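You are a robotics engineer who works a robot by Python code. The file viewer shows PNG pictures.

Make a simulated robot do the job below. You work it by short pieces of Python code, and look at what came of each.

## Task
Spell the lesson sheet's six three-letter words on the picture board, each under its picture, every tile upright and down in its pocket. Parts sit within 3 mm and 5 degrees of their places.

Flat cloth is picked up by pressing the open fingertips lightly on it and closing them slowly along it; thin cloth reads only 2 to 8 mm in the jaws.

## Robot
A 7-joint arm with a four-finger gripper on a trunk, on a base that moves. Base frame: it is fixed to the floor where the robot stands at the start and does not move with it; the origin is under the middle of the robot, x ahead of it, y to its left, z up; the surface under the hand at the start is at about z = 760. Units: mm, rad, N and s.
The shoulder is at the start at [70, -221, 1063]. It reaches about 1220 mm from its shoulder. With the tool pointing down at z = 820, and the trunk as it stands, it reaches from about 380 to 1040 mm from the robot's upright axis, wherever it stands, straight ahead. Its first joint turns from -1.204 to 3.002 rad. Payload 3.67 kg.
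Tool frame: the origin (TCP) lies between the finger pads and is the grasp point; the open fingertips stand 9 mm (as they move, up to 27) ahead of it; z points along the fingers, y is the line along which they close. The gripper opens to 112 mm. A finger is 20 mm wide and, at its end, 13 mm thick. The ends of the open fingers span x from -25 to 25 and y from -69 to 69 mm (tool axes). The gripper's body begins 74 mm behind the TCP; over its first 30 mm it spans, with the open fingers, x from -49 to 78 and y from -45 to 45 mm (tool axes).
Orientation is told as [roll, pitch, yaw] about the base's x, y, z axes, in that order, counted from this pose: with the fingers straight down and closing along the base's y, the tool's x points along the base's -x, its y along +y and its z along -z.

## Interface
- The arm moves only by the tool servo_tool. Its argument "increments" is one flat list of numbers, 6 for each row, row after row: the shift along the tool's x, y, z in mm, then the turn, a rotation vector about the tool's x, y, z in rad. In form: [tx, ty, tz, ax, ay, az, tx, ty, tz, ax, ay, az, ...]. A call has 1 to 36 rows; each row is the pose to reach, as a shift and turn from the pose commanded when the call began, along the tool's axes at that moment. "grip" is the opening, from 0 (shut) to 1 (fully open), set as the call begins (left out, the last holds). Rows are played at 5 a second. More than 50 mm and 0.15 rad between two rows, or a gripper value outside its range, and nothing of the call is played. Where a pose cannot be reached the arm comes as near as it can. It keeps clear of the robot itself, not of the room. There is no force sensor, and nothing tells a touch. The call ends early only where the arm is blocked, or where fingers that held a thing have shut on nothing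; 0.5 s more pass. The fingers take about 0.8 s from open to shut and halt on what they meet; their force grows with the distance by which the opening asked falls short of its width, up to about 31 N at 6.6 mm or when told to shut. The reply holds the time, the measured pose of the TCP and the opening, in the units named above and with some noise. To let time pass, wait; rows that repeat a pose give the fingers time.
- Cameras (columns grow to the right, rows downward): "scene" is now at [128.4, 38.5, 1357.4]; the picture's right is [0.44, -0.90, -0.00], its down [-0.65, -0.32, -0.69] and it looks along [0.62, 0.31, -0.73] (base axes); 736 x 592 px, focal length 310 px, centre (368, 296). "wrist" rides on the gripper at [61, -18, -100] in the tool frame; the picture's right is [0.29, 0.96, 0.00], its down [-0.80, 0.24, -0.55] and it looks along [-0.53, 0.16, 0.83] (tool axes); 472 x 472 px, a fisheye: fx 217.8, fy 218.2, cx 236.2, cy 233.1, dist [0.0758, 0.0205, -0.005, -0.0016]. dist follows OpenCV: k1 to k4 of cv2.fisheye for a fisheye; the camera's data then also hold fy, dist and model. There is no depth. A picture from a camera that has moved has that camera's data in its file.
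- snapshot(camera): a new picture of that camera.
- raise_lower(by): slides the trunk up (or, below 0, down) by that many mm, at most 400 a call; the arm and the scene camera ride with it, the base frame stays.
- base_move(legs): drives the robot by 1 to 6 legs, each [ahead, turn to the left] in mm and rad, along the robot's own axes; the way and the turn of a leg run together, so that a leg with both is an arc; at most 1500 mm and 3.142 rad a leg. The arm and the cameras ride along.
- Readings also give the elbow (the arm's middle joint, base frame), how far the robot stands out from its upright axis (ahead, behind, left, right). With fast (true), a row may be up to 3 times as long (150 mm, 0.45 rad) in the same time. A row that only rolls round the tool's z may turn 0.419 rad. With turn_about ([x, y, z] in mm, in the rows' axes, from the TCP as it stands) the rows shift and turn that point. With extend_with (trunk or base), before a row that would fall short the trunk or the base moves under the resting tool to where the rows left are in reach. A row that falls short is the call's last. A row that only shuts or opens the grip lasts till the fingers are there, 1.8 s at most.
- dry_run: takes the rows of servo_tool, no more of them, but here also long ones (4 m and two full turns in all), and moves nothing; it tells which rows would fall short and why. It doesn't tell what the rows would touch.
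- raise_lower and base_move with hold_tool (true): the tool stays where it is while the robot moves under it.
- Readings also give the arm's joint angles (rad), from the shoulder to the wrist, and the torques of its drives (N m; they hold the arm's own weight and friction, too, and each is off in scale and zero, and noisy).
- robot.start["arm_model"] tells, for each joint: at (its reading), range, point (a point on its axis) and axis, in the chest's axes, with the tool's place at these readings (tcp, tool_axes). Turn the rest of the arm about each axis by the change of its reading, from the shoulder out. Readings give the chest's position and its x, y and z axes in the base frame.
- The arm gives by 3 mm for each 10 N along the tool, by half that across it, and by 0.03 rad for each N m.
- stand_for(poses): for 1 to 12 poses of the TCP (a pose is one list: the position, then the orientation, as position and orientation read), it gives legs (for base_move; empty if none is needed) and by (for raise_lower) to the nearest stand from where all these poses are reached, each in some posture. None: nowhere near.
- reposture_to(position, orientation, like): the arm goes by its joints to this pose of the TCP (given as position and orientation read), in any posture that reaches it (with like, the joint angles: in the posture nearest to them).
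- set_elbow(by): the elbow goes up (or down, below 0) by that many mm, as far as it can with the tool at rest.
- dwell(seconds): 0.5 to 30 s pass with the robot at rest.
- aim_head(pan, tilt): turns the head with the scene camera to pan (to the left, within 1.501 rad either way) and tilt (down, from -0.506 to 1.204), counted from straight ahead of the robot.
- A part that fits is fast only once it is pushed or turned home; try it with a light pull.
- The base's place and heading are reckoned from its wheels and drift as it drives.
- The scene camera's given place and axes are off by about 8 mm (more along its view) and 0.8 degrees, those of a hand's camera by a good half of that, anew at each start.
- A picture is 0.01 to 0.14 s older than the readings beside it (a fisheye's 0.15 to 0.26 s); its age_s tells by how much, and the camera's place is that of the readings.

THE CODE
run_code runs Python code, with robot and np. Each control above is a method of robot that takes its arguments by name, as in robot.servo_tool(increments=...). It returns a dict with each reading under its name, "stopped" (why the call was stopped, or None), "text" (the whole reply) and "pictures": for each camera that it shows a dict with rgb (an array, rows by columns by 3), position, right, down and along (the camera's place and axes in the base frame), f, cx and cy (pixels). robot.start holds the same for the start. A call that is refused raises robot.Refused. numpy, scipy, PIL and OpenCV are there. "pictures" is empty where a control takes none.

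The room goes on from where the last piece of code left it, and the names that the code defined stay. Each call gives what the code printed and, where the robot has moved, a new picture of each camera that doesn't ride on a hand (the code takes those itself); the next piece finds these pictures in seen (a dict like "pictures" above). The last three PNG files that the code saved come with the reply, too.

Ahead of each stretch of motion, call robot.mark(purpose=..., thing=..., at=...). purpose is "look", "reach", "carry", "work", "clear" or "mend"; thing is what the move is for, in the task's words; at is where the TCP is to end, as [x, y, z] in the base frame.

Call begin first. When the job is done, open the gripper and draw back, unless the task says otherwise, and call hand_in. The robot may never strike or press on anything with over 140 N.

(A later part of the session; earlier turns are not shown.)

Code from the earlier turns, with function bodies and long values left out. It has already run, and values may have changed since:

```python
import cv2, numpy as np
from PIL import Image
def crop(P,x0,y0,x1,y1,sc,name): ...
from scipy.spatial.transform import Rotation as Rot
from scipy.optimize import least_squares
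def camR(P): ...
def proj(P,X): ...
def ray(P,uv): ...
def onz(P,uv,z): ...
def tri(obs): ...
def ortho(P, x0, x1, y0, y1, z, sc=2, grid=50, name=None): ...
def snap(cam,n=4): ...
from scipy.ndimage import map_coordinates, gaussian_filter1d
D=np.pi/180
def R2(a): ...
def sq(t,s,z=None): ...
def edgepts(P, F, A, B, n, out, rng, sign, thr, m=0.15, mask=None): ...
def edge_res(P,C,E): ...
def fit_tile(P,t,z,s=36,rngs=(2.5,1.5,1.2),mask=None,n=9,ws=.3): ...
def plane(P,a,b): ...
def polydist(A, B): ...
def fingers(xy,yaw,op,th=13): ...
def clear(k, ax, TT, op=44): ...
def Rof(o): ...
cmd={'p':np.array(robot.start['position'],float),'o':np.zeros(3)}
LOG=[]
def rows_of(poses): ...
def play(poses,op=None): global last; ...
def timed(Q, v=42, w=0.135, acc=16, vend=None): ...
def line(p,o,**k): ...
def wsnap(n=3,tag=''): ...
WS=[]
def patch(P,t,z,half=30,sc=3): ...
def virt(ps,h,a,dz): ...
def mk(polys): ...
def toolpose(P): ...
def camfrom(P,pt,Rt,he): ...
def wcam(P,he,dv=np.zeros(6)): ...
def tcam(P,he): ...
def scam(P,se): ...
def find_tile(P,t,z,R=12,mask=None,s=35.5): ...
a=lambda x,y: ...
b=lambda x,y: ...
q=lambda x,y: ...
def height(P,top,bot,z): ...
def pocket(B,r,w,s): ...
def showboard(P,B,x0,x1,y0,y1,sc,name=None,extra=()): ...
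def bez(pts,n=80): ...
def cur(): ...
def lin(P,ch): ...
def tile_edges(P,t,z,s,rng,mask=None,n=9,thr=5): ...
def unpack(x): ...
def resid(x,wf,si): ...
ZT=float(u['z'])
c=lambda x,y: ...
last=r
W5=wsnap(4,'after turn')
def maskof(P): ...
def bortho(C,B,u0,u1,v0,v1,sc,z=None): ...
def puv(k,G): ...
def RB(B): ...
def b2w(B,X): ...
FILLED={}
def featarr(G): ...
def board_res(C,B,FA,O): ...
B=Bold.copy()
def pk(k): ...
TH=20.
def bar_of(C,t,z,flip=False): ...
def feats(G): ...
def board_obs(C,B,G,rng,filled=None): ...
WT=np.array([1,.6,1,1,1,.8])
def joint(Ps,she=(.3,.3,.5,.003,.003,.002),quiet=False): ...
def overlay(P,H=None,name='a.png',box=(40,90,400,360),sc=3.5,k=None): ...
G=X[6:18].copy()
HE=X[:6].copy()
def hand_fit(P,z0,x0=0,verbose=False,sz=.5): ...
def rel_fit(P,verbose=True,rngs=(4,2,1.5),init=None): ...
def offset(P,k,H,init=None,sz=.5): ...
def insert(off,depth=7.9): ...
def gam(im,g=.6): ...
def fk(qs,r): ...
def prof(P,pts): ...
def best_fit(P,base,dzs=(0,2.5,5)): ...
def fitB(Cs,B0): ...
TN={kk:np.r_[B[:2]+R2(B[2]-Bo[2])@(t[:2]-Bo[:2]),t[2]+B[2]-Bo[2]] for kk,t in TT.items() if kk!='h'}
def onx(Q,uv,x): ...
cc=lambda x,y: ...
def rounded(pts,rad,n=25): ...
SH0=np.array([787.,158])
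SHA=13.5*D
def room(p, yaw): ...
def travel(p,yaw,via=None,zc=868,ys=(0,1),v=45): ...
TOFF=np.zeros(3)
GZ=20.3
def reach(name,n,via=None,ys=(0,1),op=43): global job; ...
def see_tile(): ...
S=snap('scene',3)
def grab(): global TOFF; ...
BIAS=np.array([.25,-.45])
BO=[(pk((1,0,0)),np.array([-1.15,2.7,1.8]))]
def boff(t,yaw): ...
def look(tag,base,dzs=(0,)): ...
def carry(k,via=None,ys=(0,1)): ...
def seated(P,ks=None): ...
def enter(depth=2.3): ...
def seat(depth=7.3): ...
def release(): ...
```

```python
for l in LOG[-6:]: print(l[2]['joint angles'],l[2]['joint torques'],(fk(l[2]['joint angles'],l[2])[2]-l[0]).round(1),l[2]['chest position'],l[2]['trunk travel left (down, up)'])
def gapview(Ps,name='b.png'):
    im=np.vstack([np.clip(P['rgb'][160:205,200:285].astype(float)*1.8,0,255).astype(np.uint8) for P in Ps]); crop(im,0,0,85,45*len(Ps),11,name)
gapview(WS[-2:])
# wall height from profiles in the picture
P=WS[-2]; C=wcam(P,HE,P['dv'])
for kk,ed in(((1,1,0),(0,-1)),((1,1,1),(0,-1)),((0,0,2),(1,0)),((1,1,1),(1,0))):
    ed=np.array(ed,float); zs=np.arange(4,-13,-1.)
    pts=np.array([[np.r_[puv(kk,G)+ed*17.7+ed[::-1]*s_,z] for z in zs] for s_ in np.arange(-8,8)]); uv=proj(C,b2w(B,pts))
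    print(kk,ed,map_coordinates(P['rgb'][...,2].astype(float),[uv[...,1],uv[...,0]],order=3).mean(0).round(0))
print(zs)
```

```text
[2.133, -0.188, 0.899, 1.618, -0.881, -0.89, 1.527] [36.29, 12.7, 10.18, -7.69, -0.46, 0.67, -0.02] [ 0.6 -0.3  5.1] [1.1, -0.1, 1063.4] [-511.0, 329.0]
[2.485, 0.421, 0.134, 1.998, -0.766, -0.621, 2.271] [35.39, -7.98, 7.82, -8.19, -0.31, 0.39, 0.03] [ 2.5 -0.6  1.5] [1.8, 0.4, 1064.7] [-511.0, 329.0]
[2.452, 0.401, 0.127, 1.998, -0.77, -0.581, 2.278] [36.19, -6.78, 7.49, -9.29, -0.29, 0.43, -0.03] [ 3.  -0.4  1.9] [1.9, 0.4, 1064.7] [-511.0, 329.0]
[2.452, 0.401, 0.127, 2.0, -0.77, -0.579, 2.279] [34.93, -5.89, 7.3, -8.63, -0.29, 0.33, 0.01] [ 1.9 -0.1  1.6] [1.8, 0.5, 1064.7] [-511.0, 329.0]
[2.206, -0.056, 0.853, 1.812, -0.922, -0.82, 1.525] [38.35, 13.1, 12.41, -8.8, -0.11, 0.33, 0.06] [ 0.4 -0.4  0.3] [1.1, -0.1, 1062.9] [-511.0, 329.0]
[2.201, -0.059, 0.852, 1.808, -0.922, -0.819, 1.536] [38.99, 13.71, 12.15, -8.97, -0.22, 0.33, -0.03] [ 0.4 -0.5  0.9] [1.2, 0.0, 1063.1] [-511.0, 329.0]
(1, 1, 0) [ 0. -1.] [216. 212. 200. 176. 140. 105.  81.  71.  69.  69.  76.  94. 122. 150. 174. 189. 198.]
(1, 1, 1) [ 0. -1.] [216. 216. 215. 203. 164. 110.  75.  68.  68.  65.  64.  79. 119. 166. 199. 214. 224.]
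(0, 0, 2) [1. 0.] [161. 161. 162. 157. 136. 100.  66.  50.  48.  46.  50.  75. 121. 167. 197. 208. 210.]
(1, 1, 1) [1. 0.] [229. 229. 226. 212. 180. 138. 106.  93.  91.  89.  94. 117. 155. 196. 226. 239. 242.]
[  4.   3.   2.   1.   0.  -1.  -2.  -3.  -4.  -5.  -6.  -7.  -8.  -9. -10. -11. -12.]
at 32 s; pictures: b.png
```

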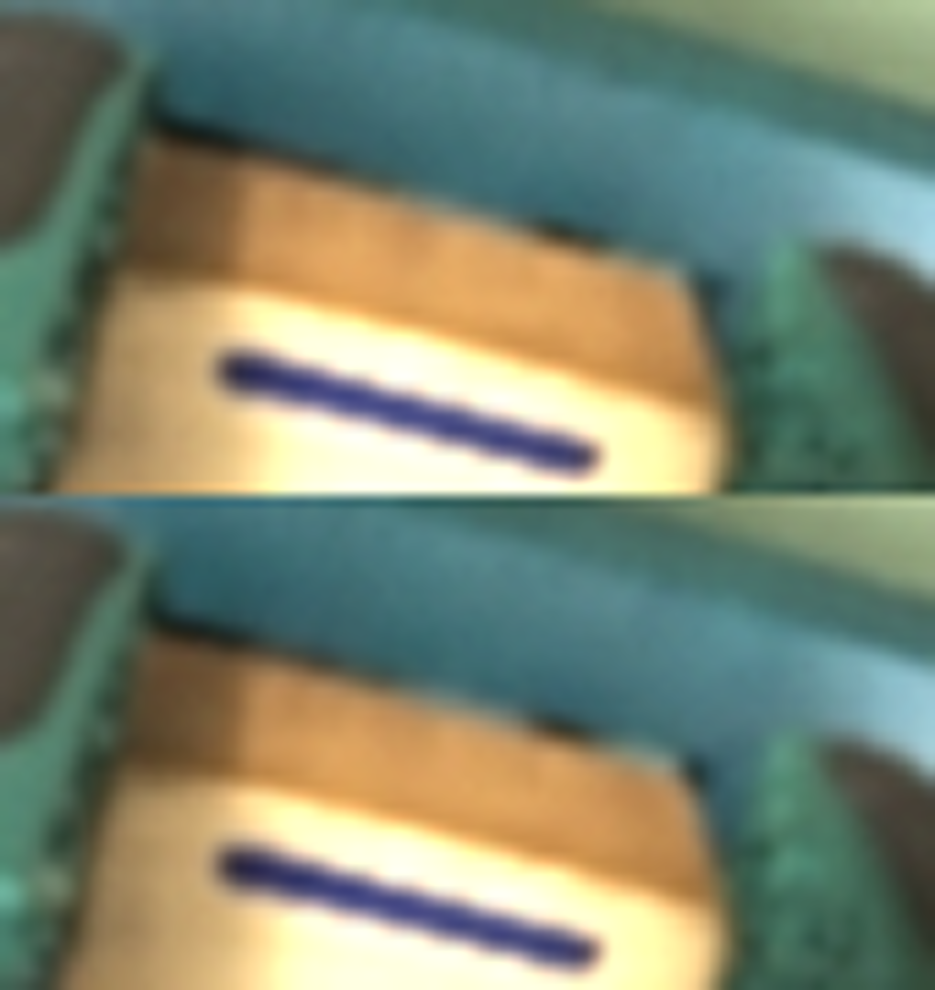

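```python
def tq(): print('  torques',last['joint torques'],'chest z',last['chest position'][2])
c0=cur(); e=c0+np.r_[job['need'],0,0,0,0]
play([(e[:3]-[0,0,.3],e[3:]),(e[:3]-[0,0,3],e[3:])]); look('enter',cmd['p']+job['o'],(0,2.5)); tq()
if job['h']<-1.5 and seat(): tq(); release()
tq()
```

```text
t 32.8 rows 2 pos [467.5, 431.0, 812.9] err [-0.8 -0.2  0.4] [0.005  0.003  0.0025] w 33.9 q7 1.536  
board fit [71 83 87 61 40 78] dv [-0.05  2.03  0.22] [ 0.0016 -0.0014 -0.0009] mad 0.08
  slip [-0.04  0.01  0.   -0.02]
  held [-1.314  0.168 -0.003 20.18 ] NEED uv [-0.24  0.36] yaw 0.0027 BOTTOM -3.25 | true-cmd [-0.2   0.77  0.74] [ 0.0013  0.0036 -0.0004]
  torques [39.69, 12.91, 11.72, -9.02, -0.4, 0.24, 0.09] chest z 1063.1
t 33.3 rows 2 pos [467.3, 430.8, 811.0] err [-0.9 -0.6  2.6] [ 0.005  -0.001   0.0025] w 33.9 q7 1.539  
board fit [72 84 84 63 32 72] dv [-1.42  2.08 -0.87] [-0.0029  0.0009  0.0013] mad 0.08
  slip [-0.37  0.08  0.    0.29]
  held [-1.314  0.168 -0.003 20.18 ] NEED uv [-0.24 -0.21] yaw 0.0028 BOTTOM -6.51 | true-cmd [-0.19  1.24  1.53] [-0.0004  0.0035 -0.0005]
  torques [35.44, 10.96, 11.32, -6.73, 0.22, 0.13, -0.01] chest z 1063.3
t 34.0 rows 1 pos [467.8, 431.1, 809.0] err [-0.4 -0.3  0.6] [-0.005  -0.001   0.0015] w 44.5 q7 1.539  
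RELEASED t1 (1, 0, 2)
  torques [39.1, 13.43, 12.42, -8.63, -0.27, 0.27, 0.1] chest z 1063.1
at 34 s; pictures: scene, a.png
```

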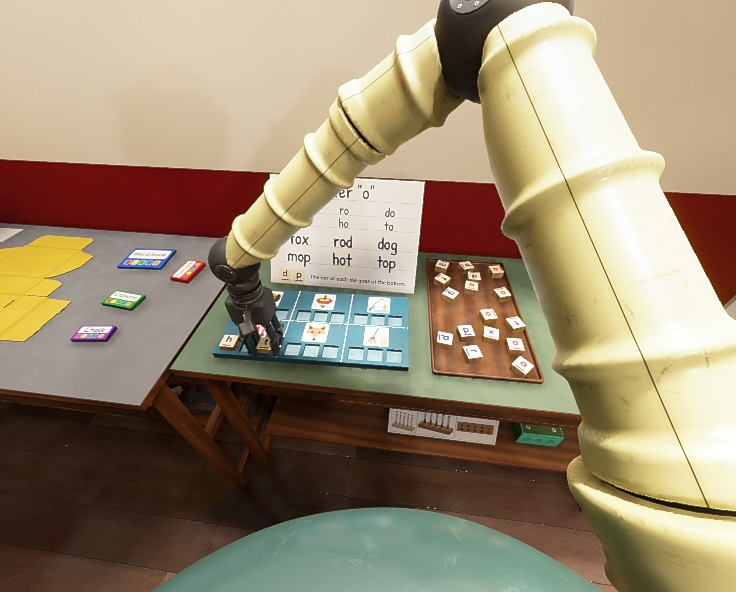

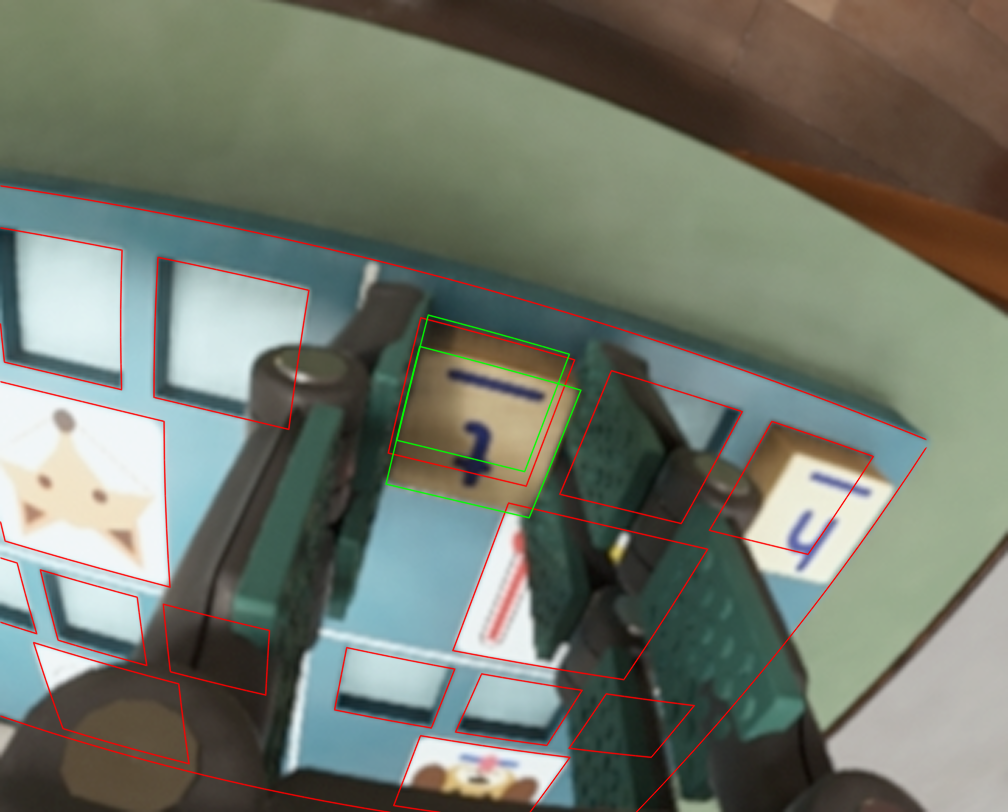

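```python
P=wsnap(3,'released'); P['filled']=list(FILLED); rel_fit(P,init=job['P']['pt']-[0,0,1]); print(P['pt']-job['P']['pt']); seated(P)
for Pp in(job['P'],P):
    C=wcam(Pp,HE,Pp['dv']); print(fit_tile(C,pk((1,0,2)),B[3]+12,33.6,rngs=(4,2,1.5),n=15,ws=.01)[0]-np.r_[pk((1,0,2)),0],bar_of(C,pk((1,0,2)),B[3]+12))
crop(gam(P['rgb'],.8),180,150,400,280,6,'b.png')
reach('o3',0)
```

```text
board fit [62 78 73 57 33 65] dv [-0.6   2.58 -1.09] [ 0.0004  0.0008 -0.0011] mad 0.09
[-0.15385359  0.40594051 -2.75929792]
[-0.33987989  1.50230616  0.00137572 31.99804812] [-11.81   3.     0.88  21.12]
[ 0.67177309  0.96014396 -0.00289806 33.67768705] [-11.81   3.     0.81  21.25]
path rows 17 room sheet/wall [117. 225.] every row is in reach
t 38.4 rows 17 pos [753.4, -46.1, 824.4] err [ 2.1 -0.5  1.6] [-0.004   0.      0.0039] w 44.5 q7 -0.841  
tile o3 in tool [-1.45  0.63 38.92] dyaw -0.0067 size 33.0 [15 15 15 15] rms 0.26 moved [0.  0.2] | cmd-true [-0.75  1.86 -0.71] [-0.0006 -0.0058  0.0007] edges 309 finger room [(3.4, 'x'), (10.0, 't2')]
at 38 s; pictures: scene, b.png, a.png
```

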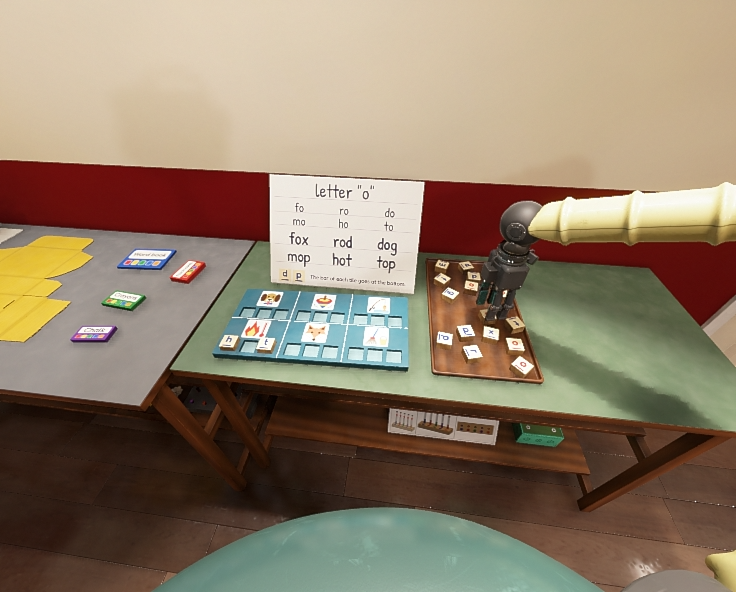

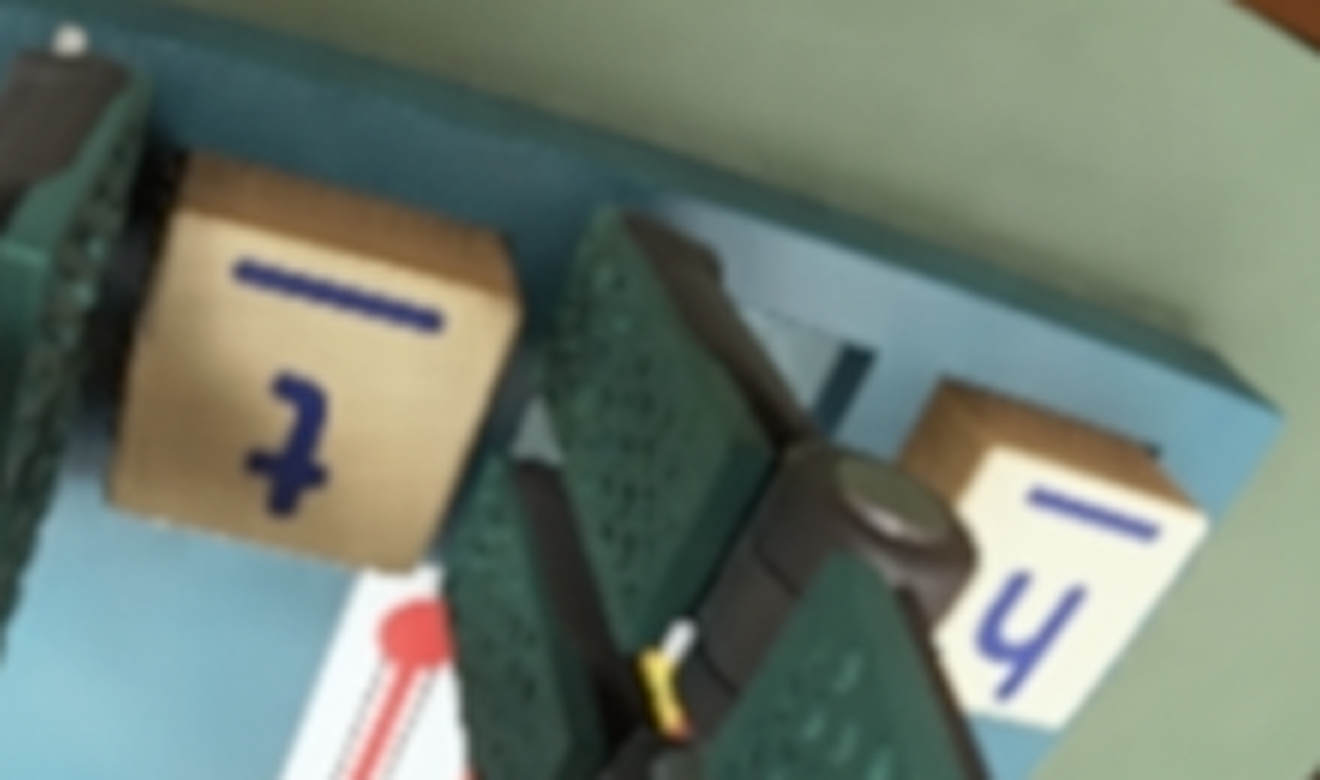

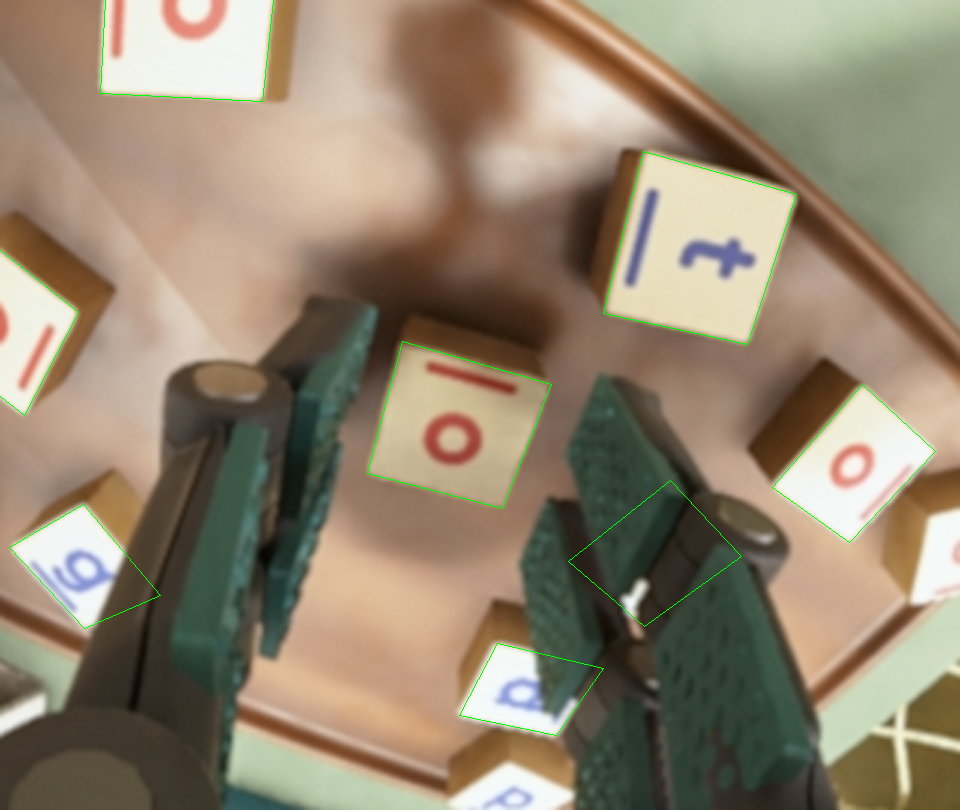

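```python
BO=[(a_,np.r_[b_[:2],-.7]) for a_,b_ in BO]
def place(k,via=None,ys=(0,1)):
    grab(); carry(k,via,ys); tq(); seated(job['P'])
    ok=enter(3.8); tq()
    if ok and job['h']<-1.8:
        seat(6.4); tq()
        if job['h']<-4.8: release(); return True
    return False
place((0,1,1))
```

```text
t 39.7 rows 4 pos [751.2, -44.6, 805.6] err [0.5 0.6 1.4] [-0.005   0.002   0.0017] w 44.5 q7 -0.822  
t 40.5 rows 1 pos [751.5, -44.7, 805.1] err [0.8 0.5 0.9] [-0.003   0.      0.0037] w 33.9 q7 -0.824  
in hand [-0.376  0.196 -0.001 21.06 ]
path rows 17 room sheet/wall [ 90. 226.] every row is in reach
t 45.0 rows 17 pos [603.0, 357.2, 822.3] err [ 0.3 -1.4  0.2] [ 0.002  -0.003   0.0037] w 33.9 q7 1.321  
board fit [147 175 156 197 228  62] dv [ 0.49  3.04 -0.98] [ 0.001  -0.0016 -0.0011] mad 0.11
[(21, 0.0, 0.17), (21, 0.07, 0.34), (21, -0.21, 0.2), (21, -0.01, 0.1)]
  held [-0.263  0.008  0.    21.115] NEED uv [-1.08  1.63] yaw -0.002 BOTTOM 4.68 | true-cmd [0.39 0.78 0.03] [ 0.0009 -0.003   0.0021]
  torques [42.82, 7.51, 13.8, -8.67, -0.25, 0.36, 0.06] chest z 1063.8
   seated t (1, 0, 2) uv [0.12 1.69] yaw -0.1 size 34.5 [13 13 13 13] view slope [-0.38  0.96]
t 46.0 rows 3 pos [600.8, 358.5, 813.4] err [-0.4 -1.3 -0.2] [ 0.     -0.001   0.0051] w 33.9 q7 1.326  
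board fit [137 163 151 194 222  50] dv [-0.71  2.71  2.41] [ 0.001  -0.0041 -0.0006] mad 0.11
  slip [-0.08 -0.    0.   -0.15]
  held [-0.263  0.008  0.    21.115] NEED uv [0.29 0.51] yaw -0.0017 BOTTOM -1.92 | true-cmd [0.19 0.24 1.92] [ 0.0001 -0.0044  0.0032]
  torques [42.6, 8.18, 12.82, -8.71, -0.44, 0.31, 0.1] chest z 1063.7
t 46.6 rows 2 pos [600.3, 359.5, 813.8] err [-1.  -0.6  4.7] [ 0.     -0.001   0.0051] w 33.9 q7 1.326  
board fit [122 164 140 156 222  46] dv [-0.63  2.13 -1.06] [ 0.0004 -0.0008  0.002 ] mad 0.11
  slip [-0.44  0.06  0.    0.09]
  held [-0.263  0.008  0.    21.115] NEED uv [0.21 0.91] yaw -0.0017 BOTTOM -6.33 | true-cmd [ 0.39 -0.38  1.99] [-0.0006 -0.0023  0.0032]
  torques [38.82, 6.04, 11.09, -8.18, -0.37, 0.44, -0.03] chest z 1063.9
t 47.3 rows 1 pos [600.9, 359.3, 810.0] err [-0.4 -0.8  0.9] [ 0.     -0.001   0.0051] w 44.2 q7 1.328  
RELEASED o3 (0, 1, 1)
at 47 s; pictures: scene, a.png
```

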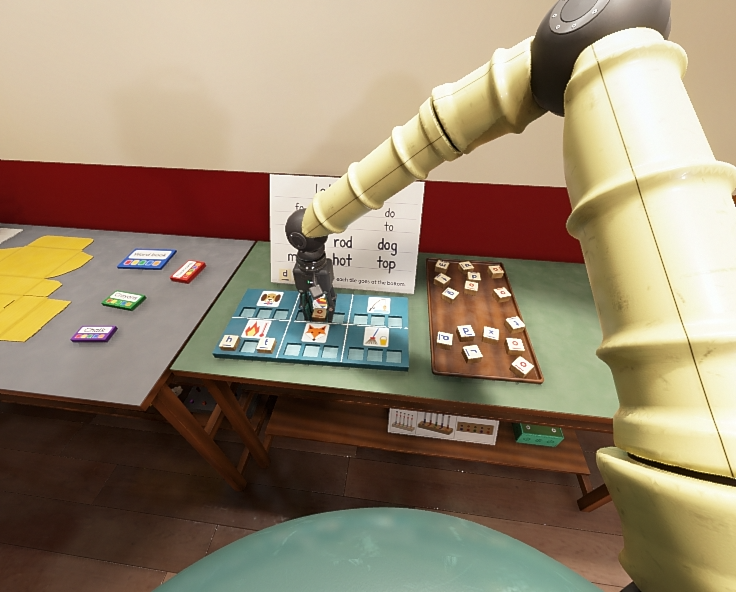

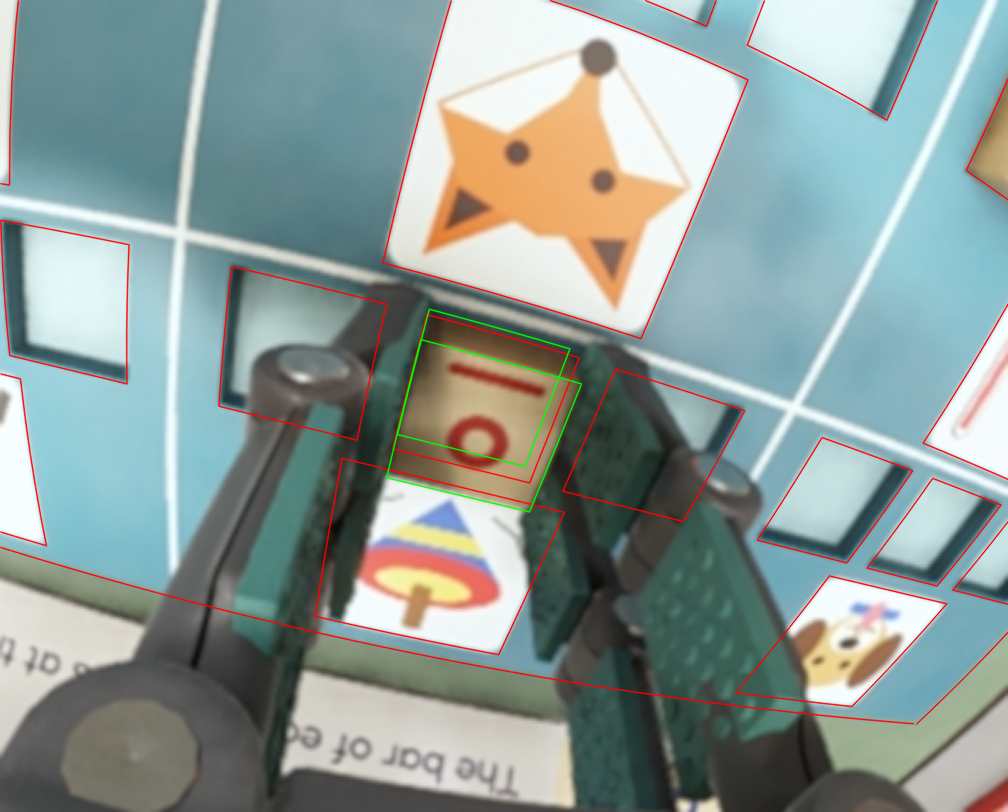

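```python
import time
def wsnap(n=3,tag=''):
    time.sleep(.7)
    P=snap('wrist',n); P['tp']=np.array(last['position'],float);P['to']=np.array(last['orientation'],float);P['w']=last['width'];P['cp']=cmd['p'].copy();P['co']=cmd['o'].copy();P['tag']=tag;P['q']=last['joint angles']; WS.append(P); return P
def after():
    P=wsnap(3,'released'); P['filled']=list(FILLED); rel_fit(P,False,init=best_fit(P,job['P']['pt'],(0,-2.5))); C=wcam(P,HE,P['dv']); k=job['k']
    p,cn,r=fit_tile(C,pk(k),B[3]+12.7,33.5,rngs=(4,2,1.5),n=15,ws=.01)
    print('  after release: hand moved',(P['pt']-job['P']['pt']).round(2),'tile uv',(R2(-B[2])@(p[:2]-pk(k)[:2])).round(2),'yaw',round((p[2]-B[2])/D,1),'size',p[3].round(2),cn)
after()
BIAS=np.array([.1,-.1])
reach('x',1)
```

```text
after release: hand moved [ 0.51  0.04 -2.91] tile uv [-0.1  -0.03] yaw 0.3 size 32.9 [ 0 13 15 15]
path rows 15 room sheet/wall [104. 281.] every row is in reach
t 51.5 rows 15 pos [689.0, -55.1, 825.7] err [1.  0.6 2.9] [ 0.      0.003  -0.0001] w 44.2 q7 -0.274  
tile x in tool [-0.22 -0.36 39.26] dyaw 0.0051 size 33.44 [ 0 15 15 15] rms 0.22 moved [0.3 0. ] | cmd-true [ 0.01  1.54 -1.01] [-0.004  -0.004   0.0005] edges 256 finger room [(10.7, 'p2'), (12.9, 'o2')]
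at 52 s; pictures: scene, a.png
```

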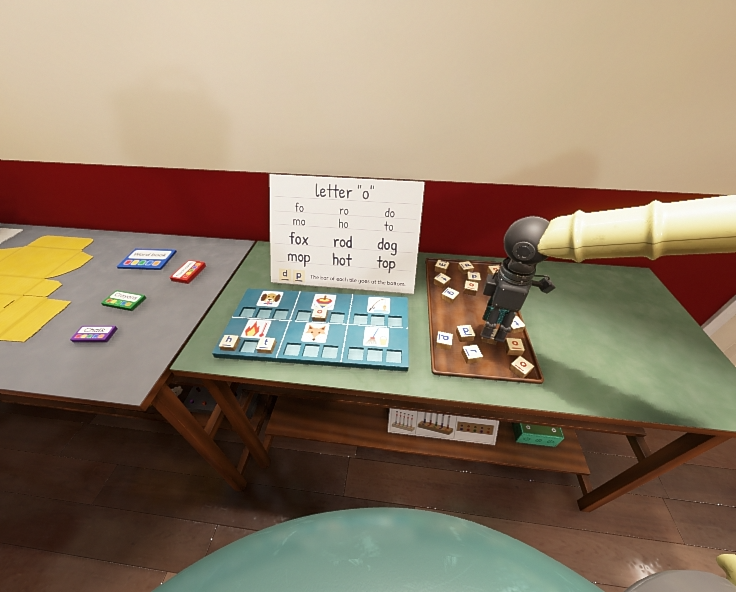

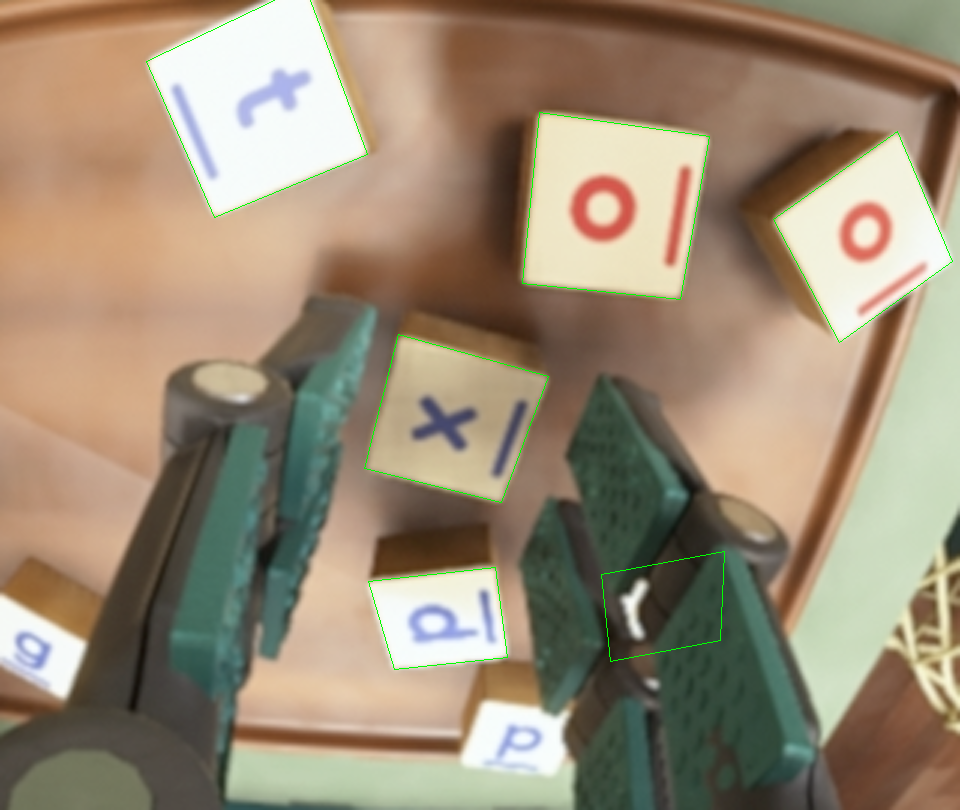

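```python
def lower(depth=6.9):
    c0=cur(); assert np.linalg.norm(job['need'])<7 and abs(job['dy'])<.05 and job['P']['mad']<.2 and 1<job['h']<8
    e=c0+np.r_[job['need'],0,0,0,job['dy']*.7]; h=job['h']
    hs=[h*.6+.4,.9,-1.8,-5,-depth] if np.linalg.norm(job['need'])>1.2 else [h*.45,-1,-4.6,-depth]
    play([(e[:3]-[0,0,h-z],e[3:]) for z in hs])
    look('down',cmd['p']+job['o'],(0,3,6)); return job['h']<-5.5 and job['P']['mad']<.2
def place(k,via=None,ys=(0,1)):
    grab(); carry(k,via,ys); tq(); seated(job['P'])
    ok=lower(); tq()
    if ok: release(); after()
    return ok
place((1,1,2))
```

```text
t 52.6 rows 4 pos [688.2, -57.4, 805.4] err [-0.3 -1.1  1.5] [-0.002   0.     -0.0042] w 44.2 q7 -0.262  
t 53.8 rows 1 pos [688.6, -57.0, 805.9] err [ 0.1 -0.7  2. ] [0.001  0.     0.0058] w 34.0 q7 -0.274  
in hand [-1.606  0.27   0.003 21.554]
path rows 14 room sheet/wall [170. 293.] every row is in reach
t 57.2 rows 14 pos [508.6, 286.2, 823.3] err [-0.7  0.5  1.1] [-0.001  -0.003   0.0019] w 34.0 q7 0.07  
board fit [103  78 101  87 185  49] dv [-1.01  0.5  -1.75] [ 0.0013 -0.0006 -0.    ] mad 0.15
[(18, -0.18, 0.41), (21, -0.19, 0.13), (21, -0.13, 0.22), (21, -0.02, 0.17)]
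  held [-1.849  0.194 -0.    21.921] NEED uv [0.16 1.07] yaw -0.0014 BOTTOM 3.7 | true-cmd [-0.41 -0.   -0.33] [ 0.0018 -0.0026  0.0011]
  torques [38.59, 5.16, 14.93, -6.02, -0.21, 0.22, -0.02] chest z 1062.7
   seated o (0, 1, 1) uv [1.4  0.92] yaw 0.0 size 34.2 [ 3 13 13 13] view slope [0.73 0.85]
t 58.3 rows 4 pos [509.4, 286.1, 813.6] err [ 0.2 -0.6  2. ] [ 0.001  -0.003   0.0028] w 34.0 q7 0.073  
board fit [106  73  99  58 169  42] dv [-0.53  0.58 -0.82] [-0.0009 -0.0001  0.0002] mad 0.15
  slip [-0.94  0.26  0.    1.31]
  held [-1.849  0.194 -0.    21.921] NEED uv [-0.83  0.66] yaw -0.0014 BOTTOM -5.82 | true-cmd [ 0.62 -0.34  0.75] [ 0.0001 -0.0012  0.0021]
  torques [37.71, 5.73, 14.7, -6.4, -0.31, 0.16, -0.06] chest z 1062.7
t 58.9 rows 1 pos [509.6, 286.3, 813.3] err [ 0.4 -0.4  1.7] [ 0.001  -0.003   0.0028] w 44.2 q7 0.073  
RELEASED x (1, 1, 2)
  after release: hand moved [ 0.33  0.89 -1.57] tile uv [ 0.92 -0.71] yaw 0.3 size 33.17 [15 15 15 13]
at 59 s; pictures: scene, a.png
```

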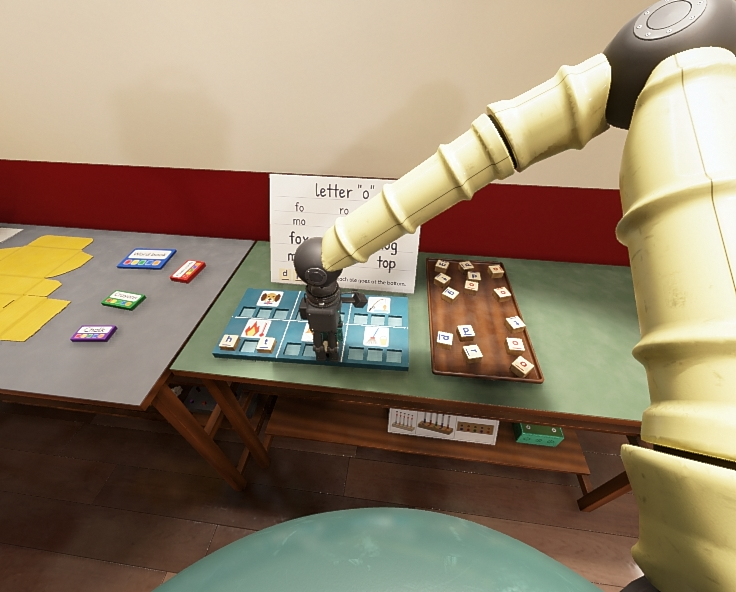

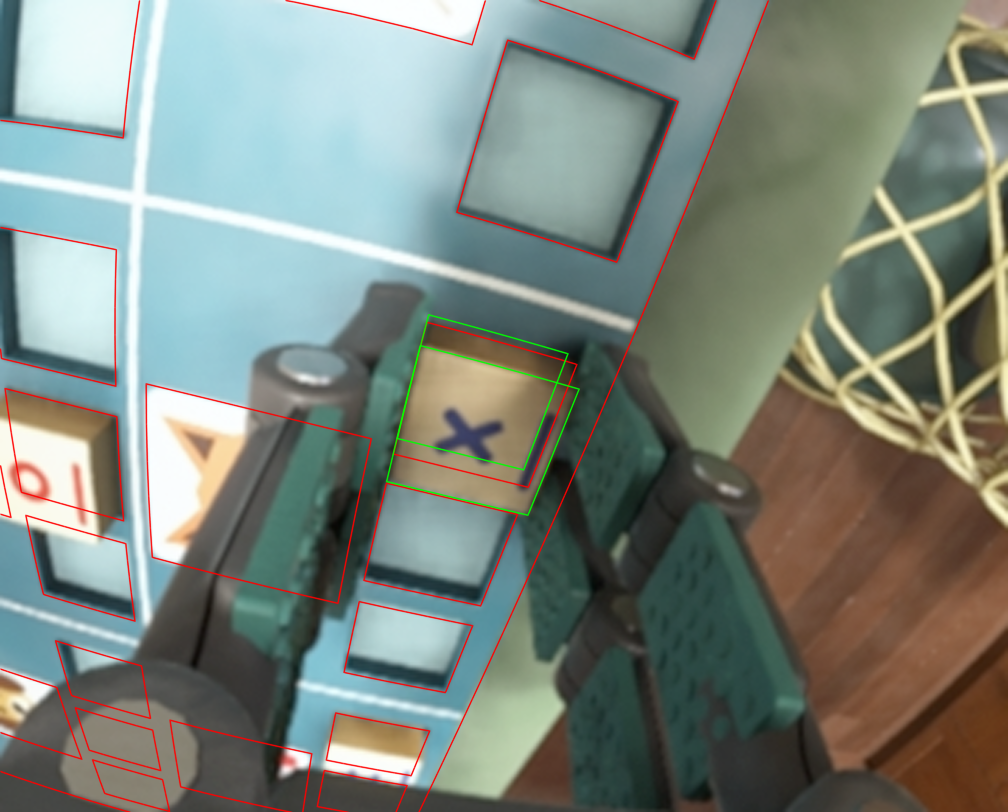

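```python
hov=[P for P in WS if P['tag'] in('hover','hover pocket')]+[W5]
X=joint(hov,she=(.2,.2,.3,.002,.002,.002))
G=X[6:18].copy(); HE=X[:6].copy()
def tray_fit(P,pt0,names_,wz=1):
    Rt0=Rof(P['co']); cam=lambda x:camfrom(P,pt0+x[:3],Rot.from_rotvec(x[3:6]).as_matrix()@Rt0,HE); x=np.zeros(6); m=maskof(P)
    near=[kk for kk in names_ if np.linalg.norm(TN[kk][:2]-cam(x)['position'][:2])<170 and (np.r_[TN[kk][:2],ZT]-cam(x)['position'])@cam(x)['along']>40]
    if not near: return pt0,0
    for rng in(4,2.5,1.5):
        Es={kk:tile_edges(cam(x),TN[kk],ZT,33.3,rng,m,n=11,thr=3) for kk in near}
        f=lambda x:np.r_[np.concatenate([(edge_res(cam(x),sq(TN[kk],33.3,ZT),E)-.14)/.5 for kk,E in Es.items()]),x[:2]/1,x[2]/wz,x[3:]/.002]
        x=least_squares(f,x,loss='soft_l1',x_scale='jac').x
    return pt0+x[:3],sum(map(len,Es.values()))
for i,P in enumerate(WS):
    if P['tag']=='grip':
        Ph=WS[i-1]; pt0=P['cp']+Ph['pt']-Ph['cp']; pt,n=tray_fit(P,pt0,list(TN)); print(Ph['tag'],pt0[2]-ZT,pt[2]-ZT,n,hand_fit(P,20.3,-1,sz=5).round(2),hand_fit(WS[i+1],20.3,-1,sz=5).round(2))
reach('o2',0)
```

```text
he [-0.1173  1.6062  6.3069  0.0029 -0.0085 -0.0067] G [ 35.45  44.34 149.2  108.96   7.77  58.66  53.36  32.09   1.45 -81.85 144.34 226.53]
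[[-1.27   4.763  0.94  -0.002  0.002 -0.001 -0.077  0.28  -0.825  0.051  0.684  0.423]
 [-1.601  2.234  0.307  0.001  0.002  0.    -0.024  0.086 -0.696  0.059  0.699  0.233]
 [ 0.488  3.015 -0.943  0.001 -0.001 -0.001 -0.139  0.274 -0.852  0.059  0.626 -0.355]
 [-0.8    0.46  -1.782  0.002  0.     0.001 -0.04   0.19  -0.919  0.048  0.677 -0.234]
 [ 0.161  0.016 -0.152  0.001 -0.001  0.     0.129 -0.11  -0.547  0.153  0.742 -0.114]]
hover t1 20.294551623279403 19.312979989346445 237 [-1.28  0.32 -0.   20.25] [-1.25  0.14 -0.   19.95]
hover o3 20.30700426395697 21.25748995063725 263 [-0.9   0.41 -0.   22.17] [-0.35  0.06  0.   21.23]
hover x 20.298841201036907 20.82143837701983 187 [-2.12  0.47  0.   22.64] [-2.16  0.32 -0.   22.53]
path rows 16 room sheet/wall [192. 322.] every row is in reach
t 62.6 rows 16 pos [672.1, -110.7, 824.0] err [ 0.1 -0.1  1.3] [ 0.005  -0.001   0.0008] w 44.2 q7 0.984  
tile o2 in tool [-1.57  0.36 38.35] dyaw 0.0051 size 33.3 [15 10 15 15] rms 0.25 moved [ 0. -0.] | cmd-true [ 1.19  2.2  -0.23] [-0.0011  0.0029 -0.0019] edges 175 finger room [(20.1, 'o1'), (27.2, 't2')]
at 63 s; pictures: scene, a.png
```

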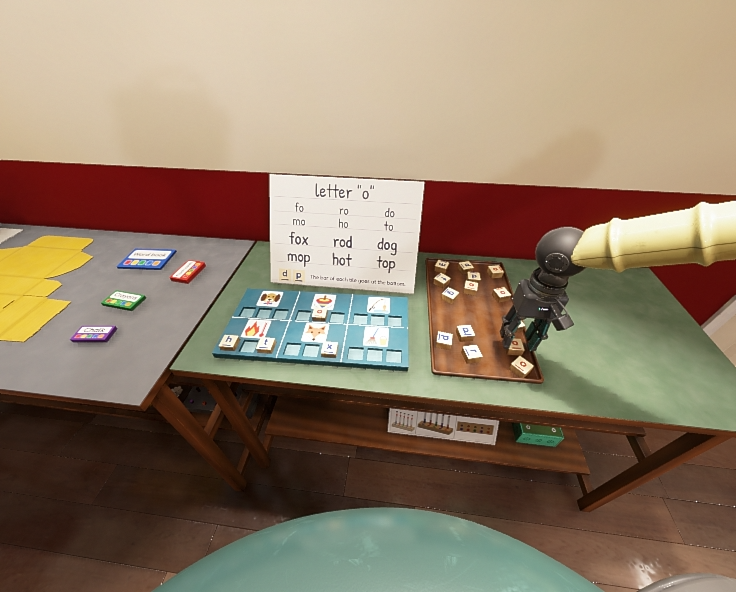

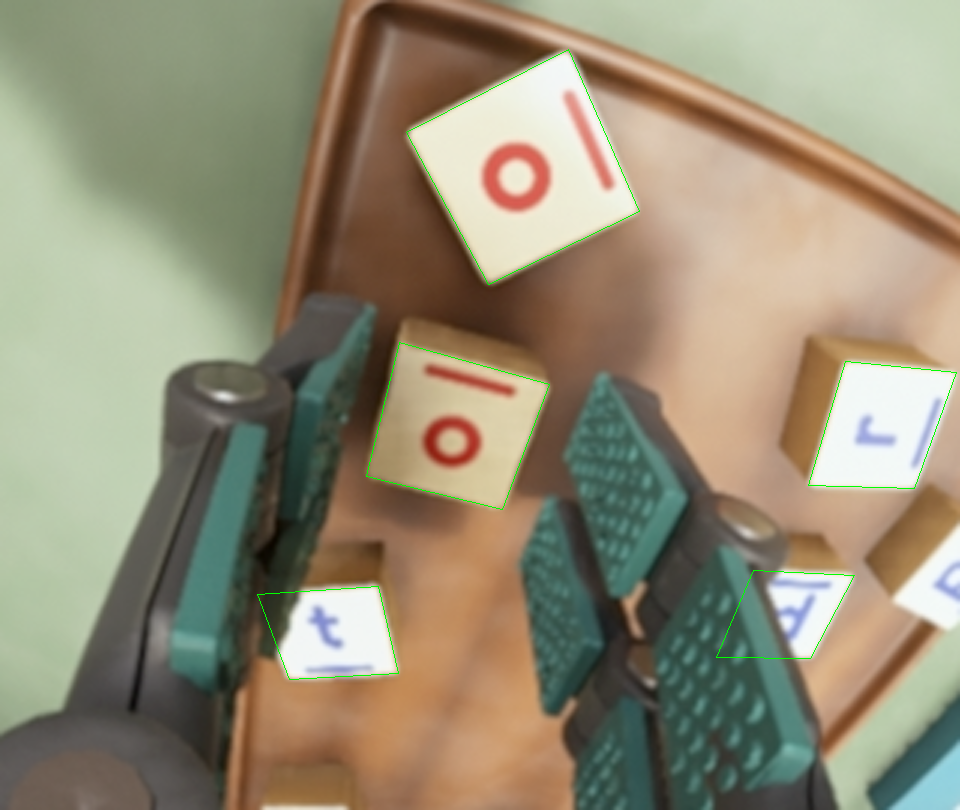

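```python
BP=np.array([-.05,.2,-.8,.05,.68,0])
def rel_fit(P,verbose=True,rngs=(4,2,1.5),init=None):
    FA=featarr(G); pt,Rt=toolpose(P)
    dv=np.zeros(6) if init is None else np.r_[init-pt,Rot.from_matrix(Rof(P['co'])@Rt.T).as_rotvec()*.3]
    for rng in rngs:
        O=board_obs(wcam(P,HE,dv),B,G,rng); c_=O[:,7].astype(int)
        f=lambda x:np.r_[(board_res(wcam(P,HE,x[:6]),B,FA,O)-x[6:][c_])/.3*WT[c_],x[:3]/5,x[3:6]/.004,np.tile((x[6:]-BP)/.2,8)]
        o=least_squares(f,np.r_[dv,BP],loss='soft_l1' if rng>3 else 'cauchy',x_scale='jac'); dv=o.x[:6]
    P['mad']=np.median(np.abs(o.fun[:len(O)]))*.3
    if verbose: print('board fit',np.bincount(c_,minlength=6),'dv',dv[:3].round(2),dv[3:].round(4),'mad',P['mad'].round(2))
    P['dv']=dv; P['O']=O; P['pt']=pt+dv[:3]; P['Rt']=Rot.from_rotvec(dv[3:]).as_matrix()@Rt
    return P['pt'],P['Rt']
GZ=20.
def grab():
    global TOFF
    c0=cur(); rel=job['rel']; d=Rof(c0[3:])@np.r_[rel[0]+.5,rel[1]-.2,0]; dz=rel[2]-GZ; e=c0+np.r_[d,0,0,job['dy']]
    assert np.linalg.norm(d)<9 and 14<dz<26 and abs(job['dy'])<.08
    play([(c0[:3]+d*f_-[0,0,dz*g_],c0[3:]+(e-c0)[3:]*f_) for f_,g_ in((.7,.12),(1,.45),(1,.83),(1,1))])
    play([(cmd['p'],cmd['o'])],op=28.5)
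    P=wsnap(3,'grip'); TN.pop(job['name']); pt0=P['cp']-job['toff']; pt,n=tray_fit(P,pt0,list(TN)); w_=min(1,n/150)
    z=(pt[2]*w_+pt0[2]*(1-w_))-ZT+.3; job['z0']=z; job['sz']=.15 if n>100 else .5
    job['H']=hand_fit(P,z,-.5,sz=job['sz']); job['Pg']=P; print('in hand',job['H'].round(3),'z',round(z,2),n); assert 32.5<last['width']<35.5
    TOFF=.5*TOFF+.5*job['toff']
def look(tag,base,dzs=(0,)):
    P=wsnap(3,tag); P['filled']=list(FILLED); k=job['k']
    if len(dzs)>1: base=best_fit(P,base,dzs)
    pt,Rt=rel_fit(P,init=base,rngs=(6,4,2,1.5) if tag=='hover' else (3.5,2,1.5)); t=pk(k)
    if tag=='hover': job['H']=hand_fit(P,job['z0'],job['H'][0],True,sz=job['sz']); H=job['H']
    else: H=job['H']; print('  slip',(hand_fit(P,H[3],H[0],sz=.15)-H).round(2))
    bot=pt+Rt@np.r_[H[:2]+BIAS,H[3]+TH]; ax=Rt@np.r_[np.cos(H[2]),np.sin(H[2]),0]; dy=(t[2]-np.arctan2(ax[1],ax[0])+np.pi/4)%(np.pi/2)-np.pi/4
    job.update(need=t[:2]-bot[:2],dy=dy,h=bot[2]-B[3],P=P,o=pt-P['cp'])
    print('  held',H.round(3),'NEED uv',(R2(-B[2])@job['need']).round(2),'yaw',round(dy,4),'BOTTOM',round(job['h'],2),'| true-cmd',job['o'].round(2),Rot.from_matrix(Rt@Rof(P['co']).T).as_rotvec().round(4))
    P2=dict(P);P2['rgb']=gam(P['rgb'],.8); overlay(P2,H,name='b.png',box=(60,60,420,350),sc=2.2)
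if place((1,2,1)): reach('o1',1)
```

```text
t 63.9 rows 4 pos [674.1, -109.3, 805.8] err [1.1 0.9 1.4] [ 0.003  -0.003   0.0046] w 44.2 q7 0.986  
t 64.8 rows 1 pos [673.3, -109.2, 804.9] err [0.3 1.  0.5] [-0.003  -0.002   0.0056] w 34.2 q7 0.995  
in hand [ 0.488  0.157 -0.001 20.585] z 20.54 138
path rows 13 room sheet/wall [200. 321.] every row is in reach
t 67.9 rows 13 pos [537.1, 187.3, 821.8] err [0.  1.  0.6] [-0.001  -0.002   0.0007] w 34.2 q7 1.501  
board fit [43 48 42 36 13 82] dv [-1.32  1.23 -0.78] [-0.0013  0.0021 -0.0003] mad 0.12
[(20, 0.05, 0.48), (18, 0.13, 0.24), (21, -0.31, 0.21), (21, 0.07, 0.18)]
  held [ 0.366 -0.15  -0.002 20.538] NEED uv [0.04 1.7 ] yaw -0.0031 BOTTOM 4.94 | true-cmd [0.   0.01 0.58] [-0.0044  0.0011  0.0015]
  torques [34.71, 0.92, 12.0, -6.6, -0.28, 0.3, -0.06] chest z 1063.6
   seated x (1, 1, 2) uv [1.46 0.93] yaw -0.2 size 34.6 [ 8 13 13  7] view slope [0.47 0.96]
t 69.0 rows 5 pos [536.6, 189.3, 812.4] err [-0.1  1.3  3. ] [-0.001  -0.003   0.0028] w 34.2 q7 1.513  
board fit [37 38 44 24 14 79] dv [-0.7   0.54 -1.52] [-0.0025  0.002  -0.0007] mad 0.1
  slip [-0.2   0.07  0.    0.05]
  held [ 0.366 -0.15  -0.002 20.538] NEED uv [-0.11  0.7 ] yaw -0.0019 BOTTOM -5.65 | true-cmd [ 0.25 -0.58  1.83] [-0.0057  0.0001  0.0025]
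  torques [32.36, 0.14, 11.53, -5.18, -0.4, 1.24, 0.09] chest z 1063.7
t 69.7 rows 1 pos [536.6, 187.4, 810.3] err [-0.1 -0.6  0.9] [-0.001  -0.002   0.0028] w 44.4 q7 1.515  
RELEASED o2 (1, 2, 1)
  after release: hand moved [ 0.41  0.14 -2.78] tile uv [0.47 0.09] yaw 0.6 size 33.13 [ 0 14 14 15]
path rows 12 room sheet/wall [207. 378.] every row is in reach
t 72.6 rows 12 pos [616.1, -126.8, 824.1] err [-1.3 -0.5  1.1] [-0.004  -0.002   0.0042] w 44.4 q7 0.312  
tile o1 in tool [-0.96 -1.39 39.79] dyaw -0.0077 size 33.5 [ 0 15 15 15] rms 0.13 moved [0. 0.] | cmd-true [ 2.24  1.77 -1.34] [-0.0043 -0.0005  0.0038] edges 84 finger room [(42.0, 'r'), (60.1, 't2')]
at 73 s; pictures: scene, b.png, a.png
```

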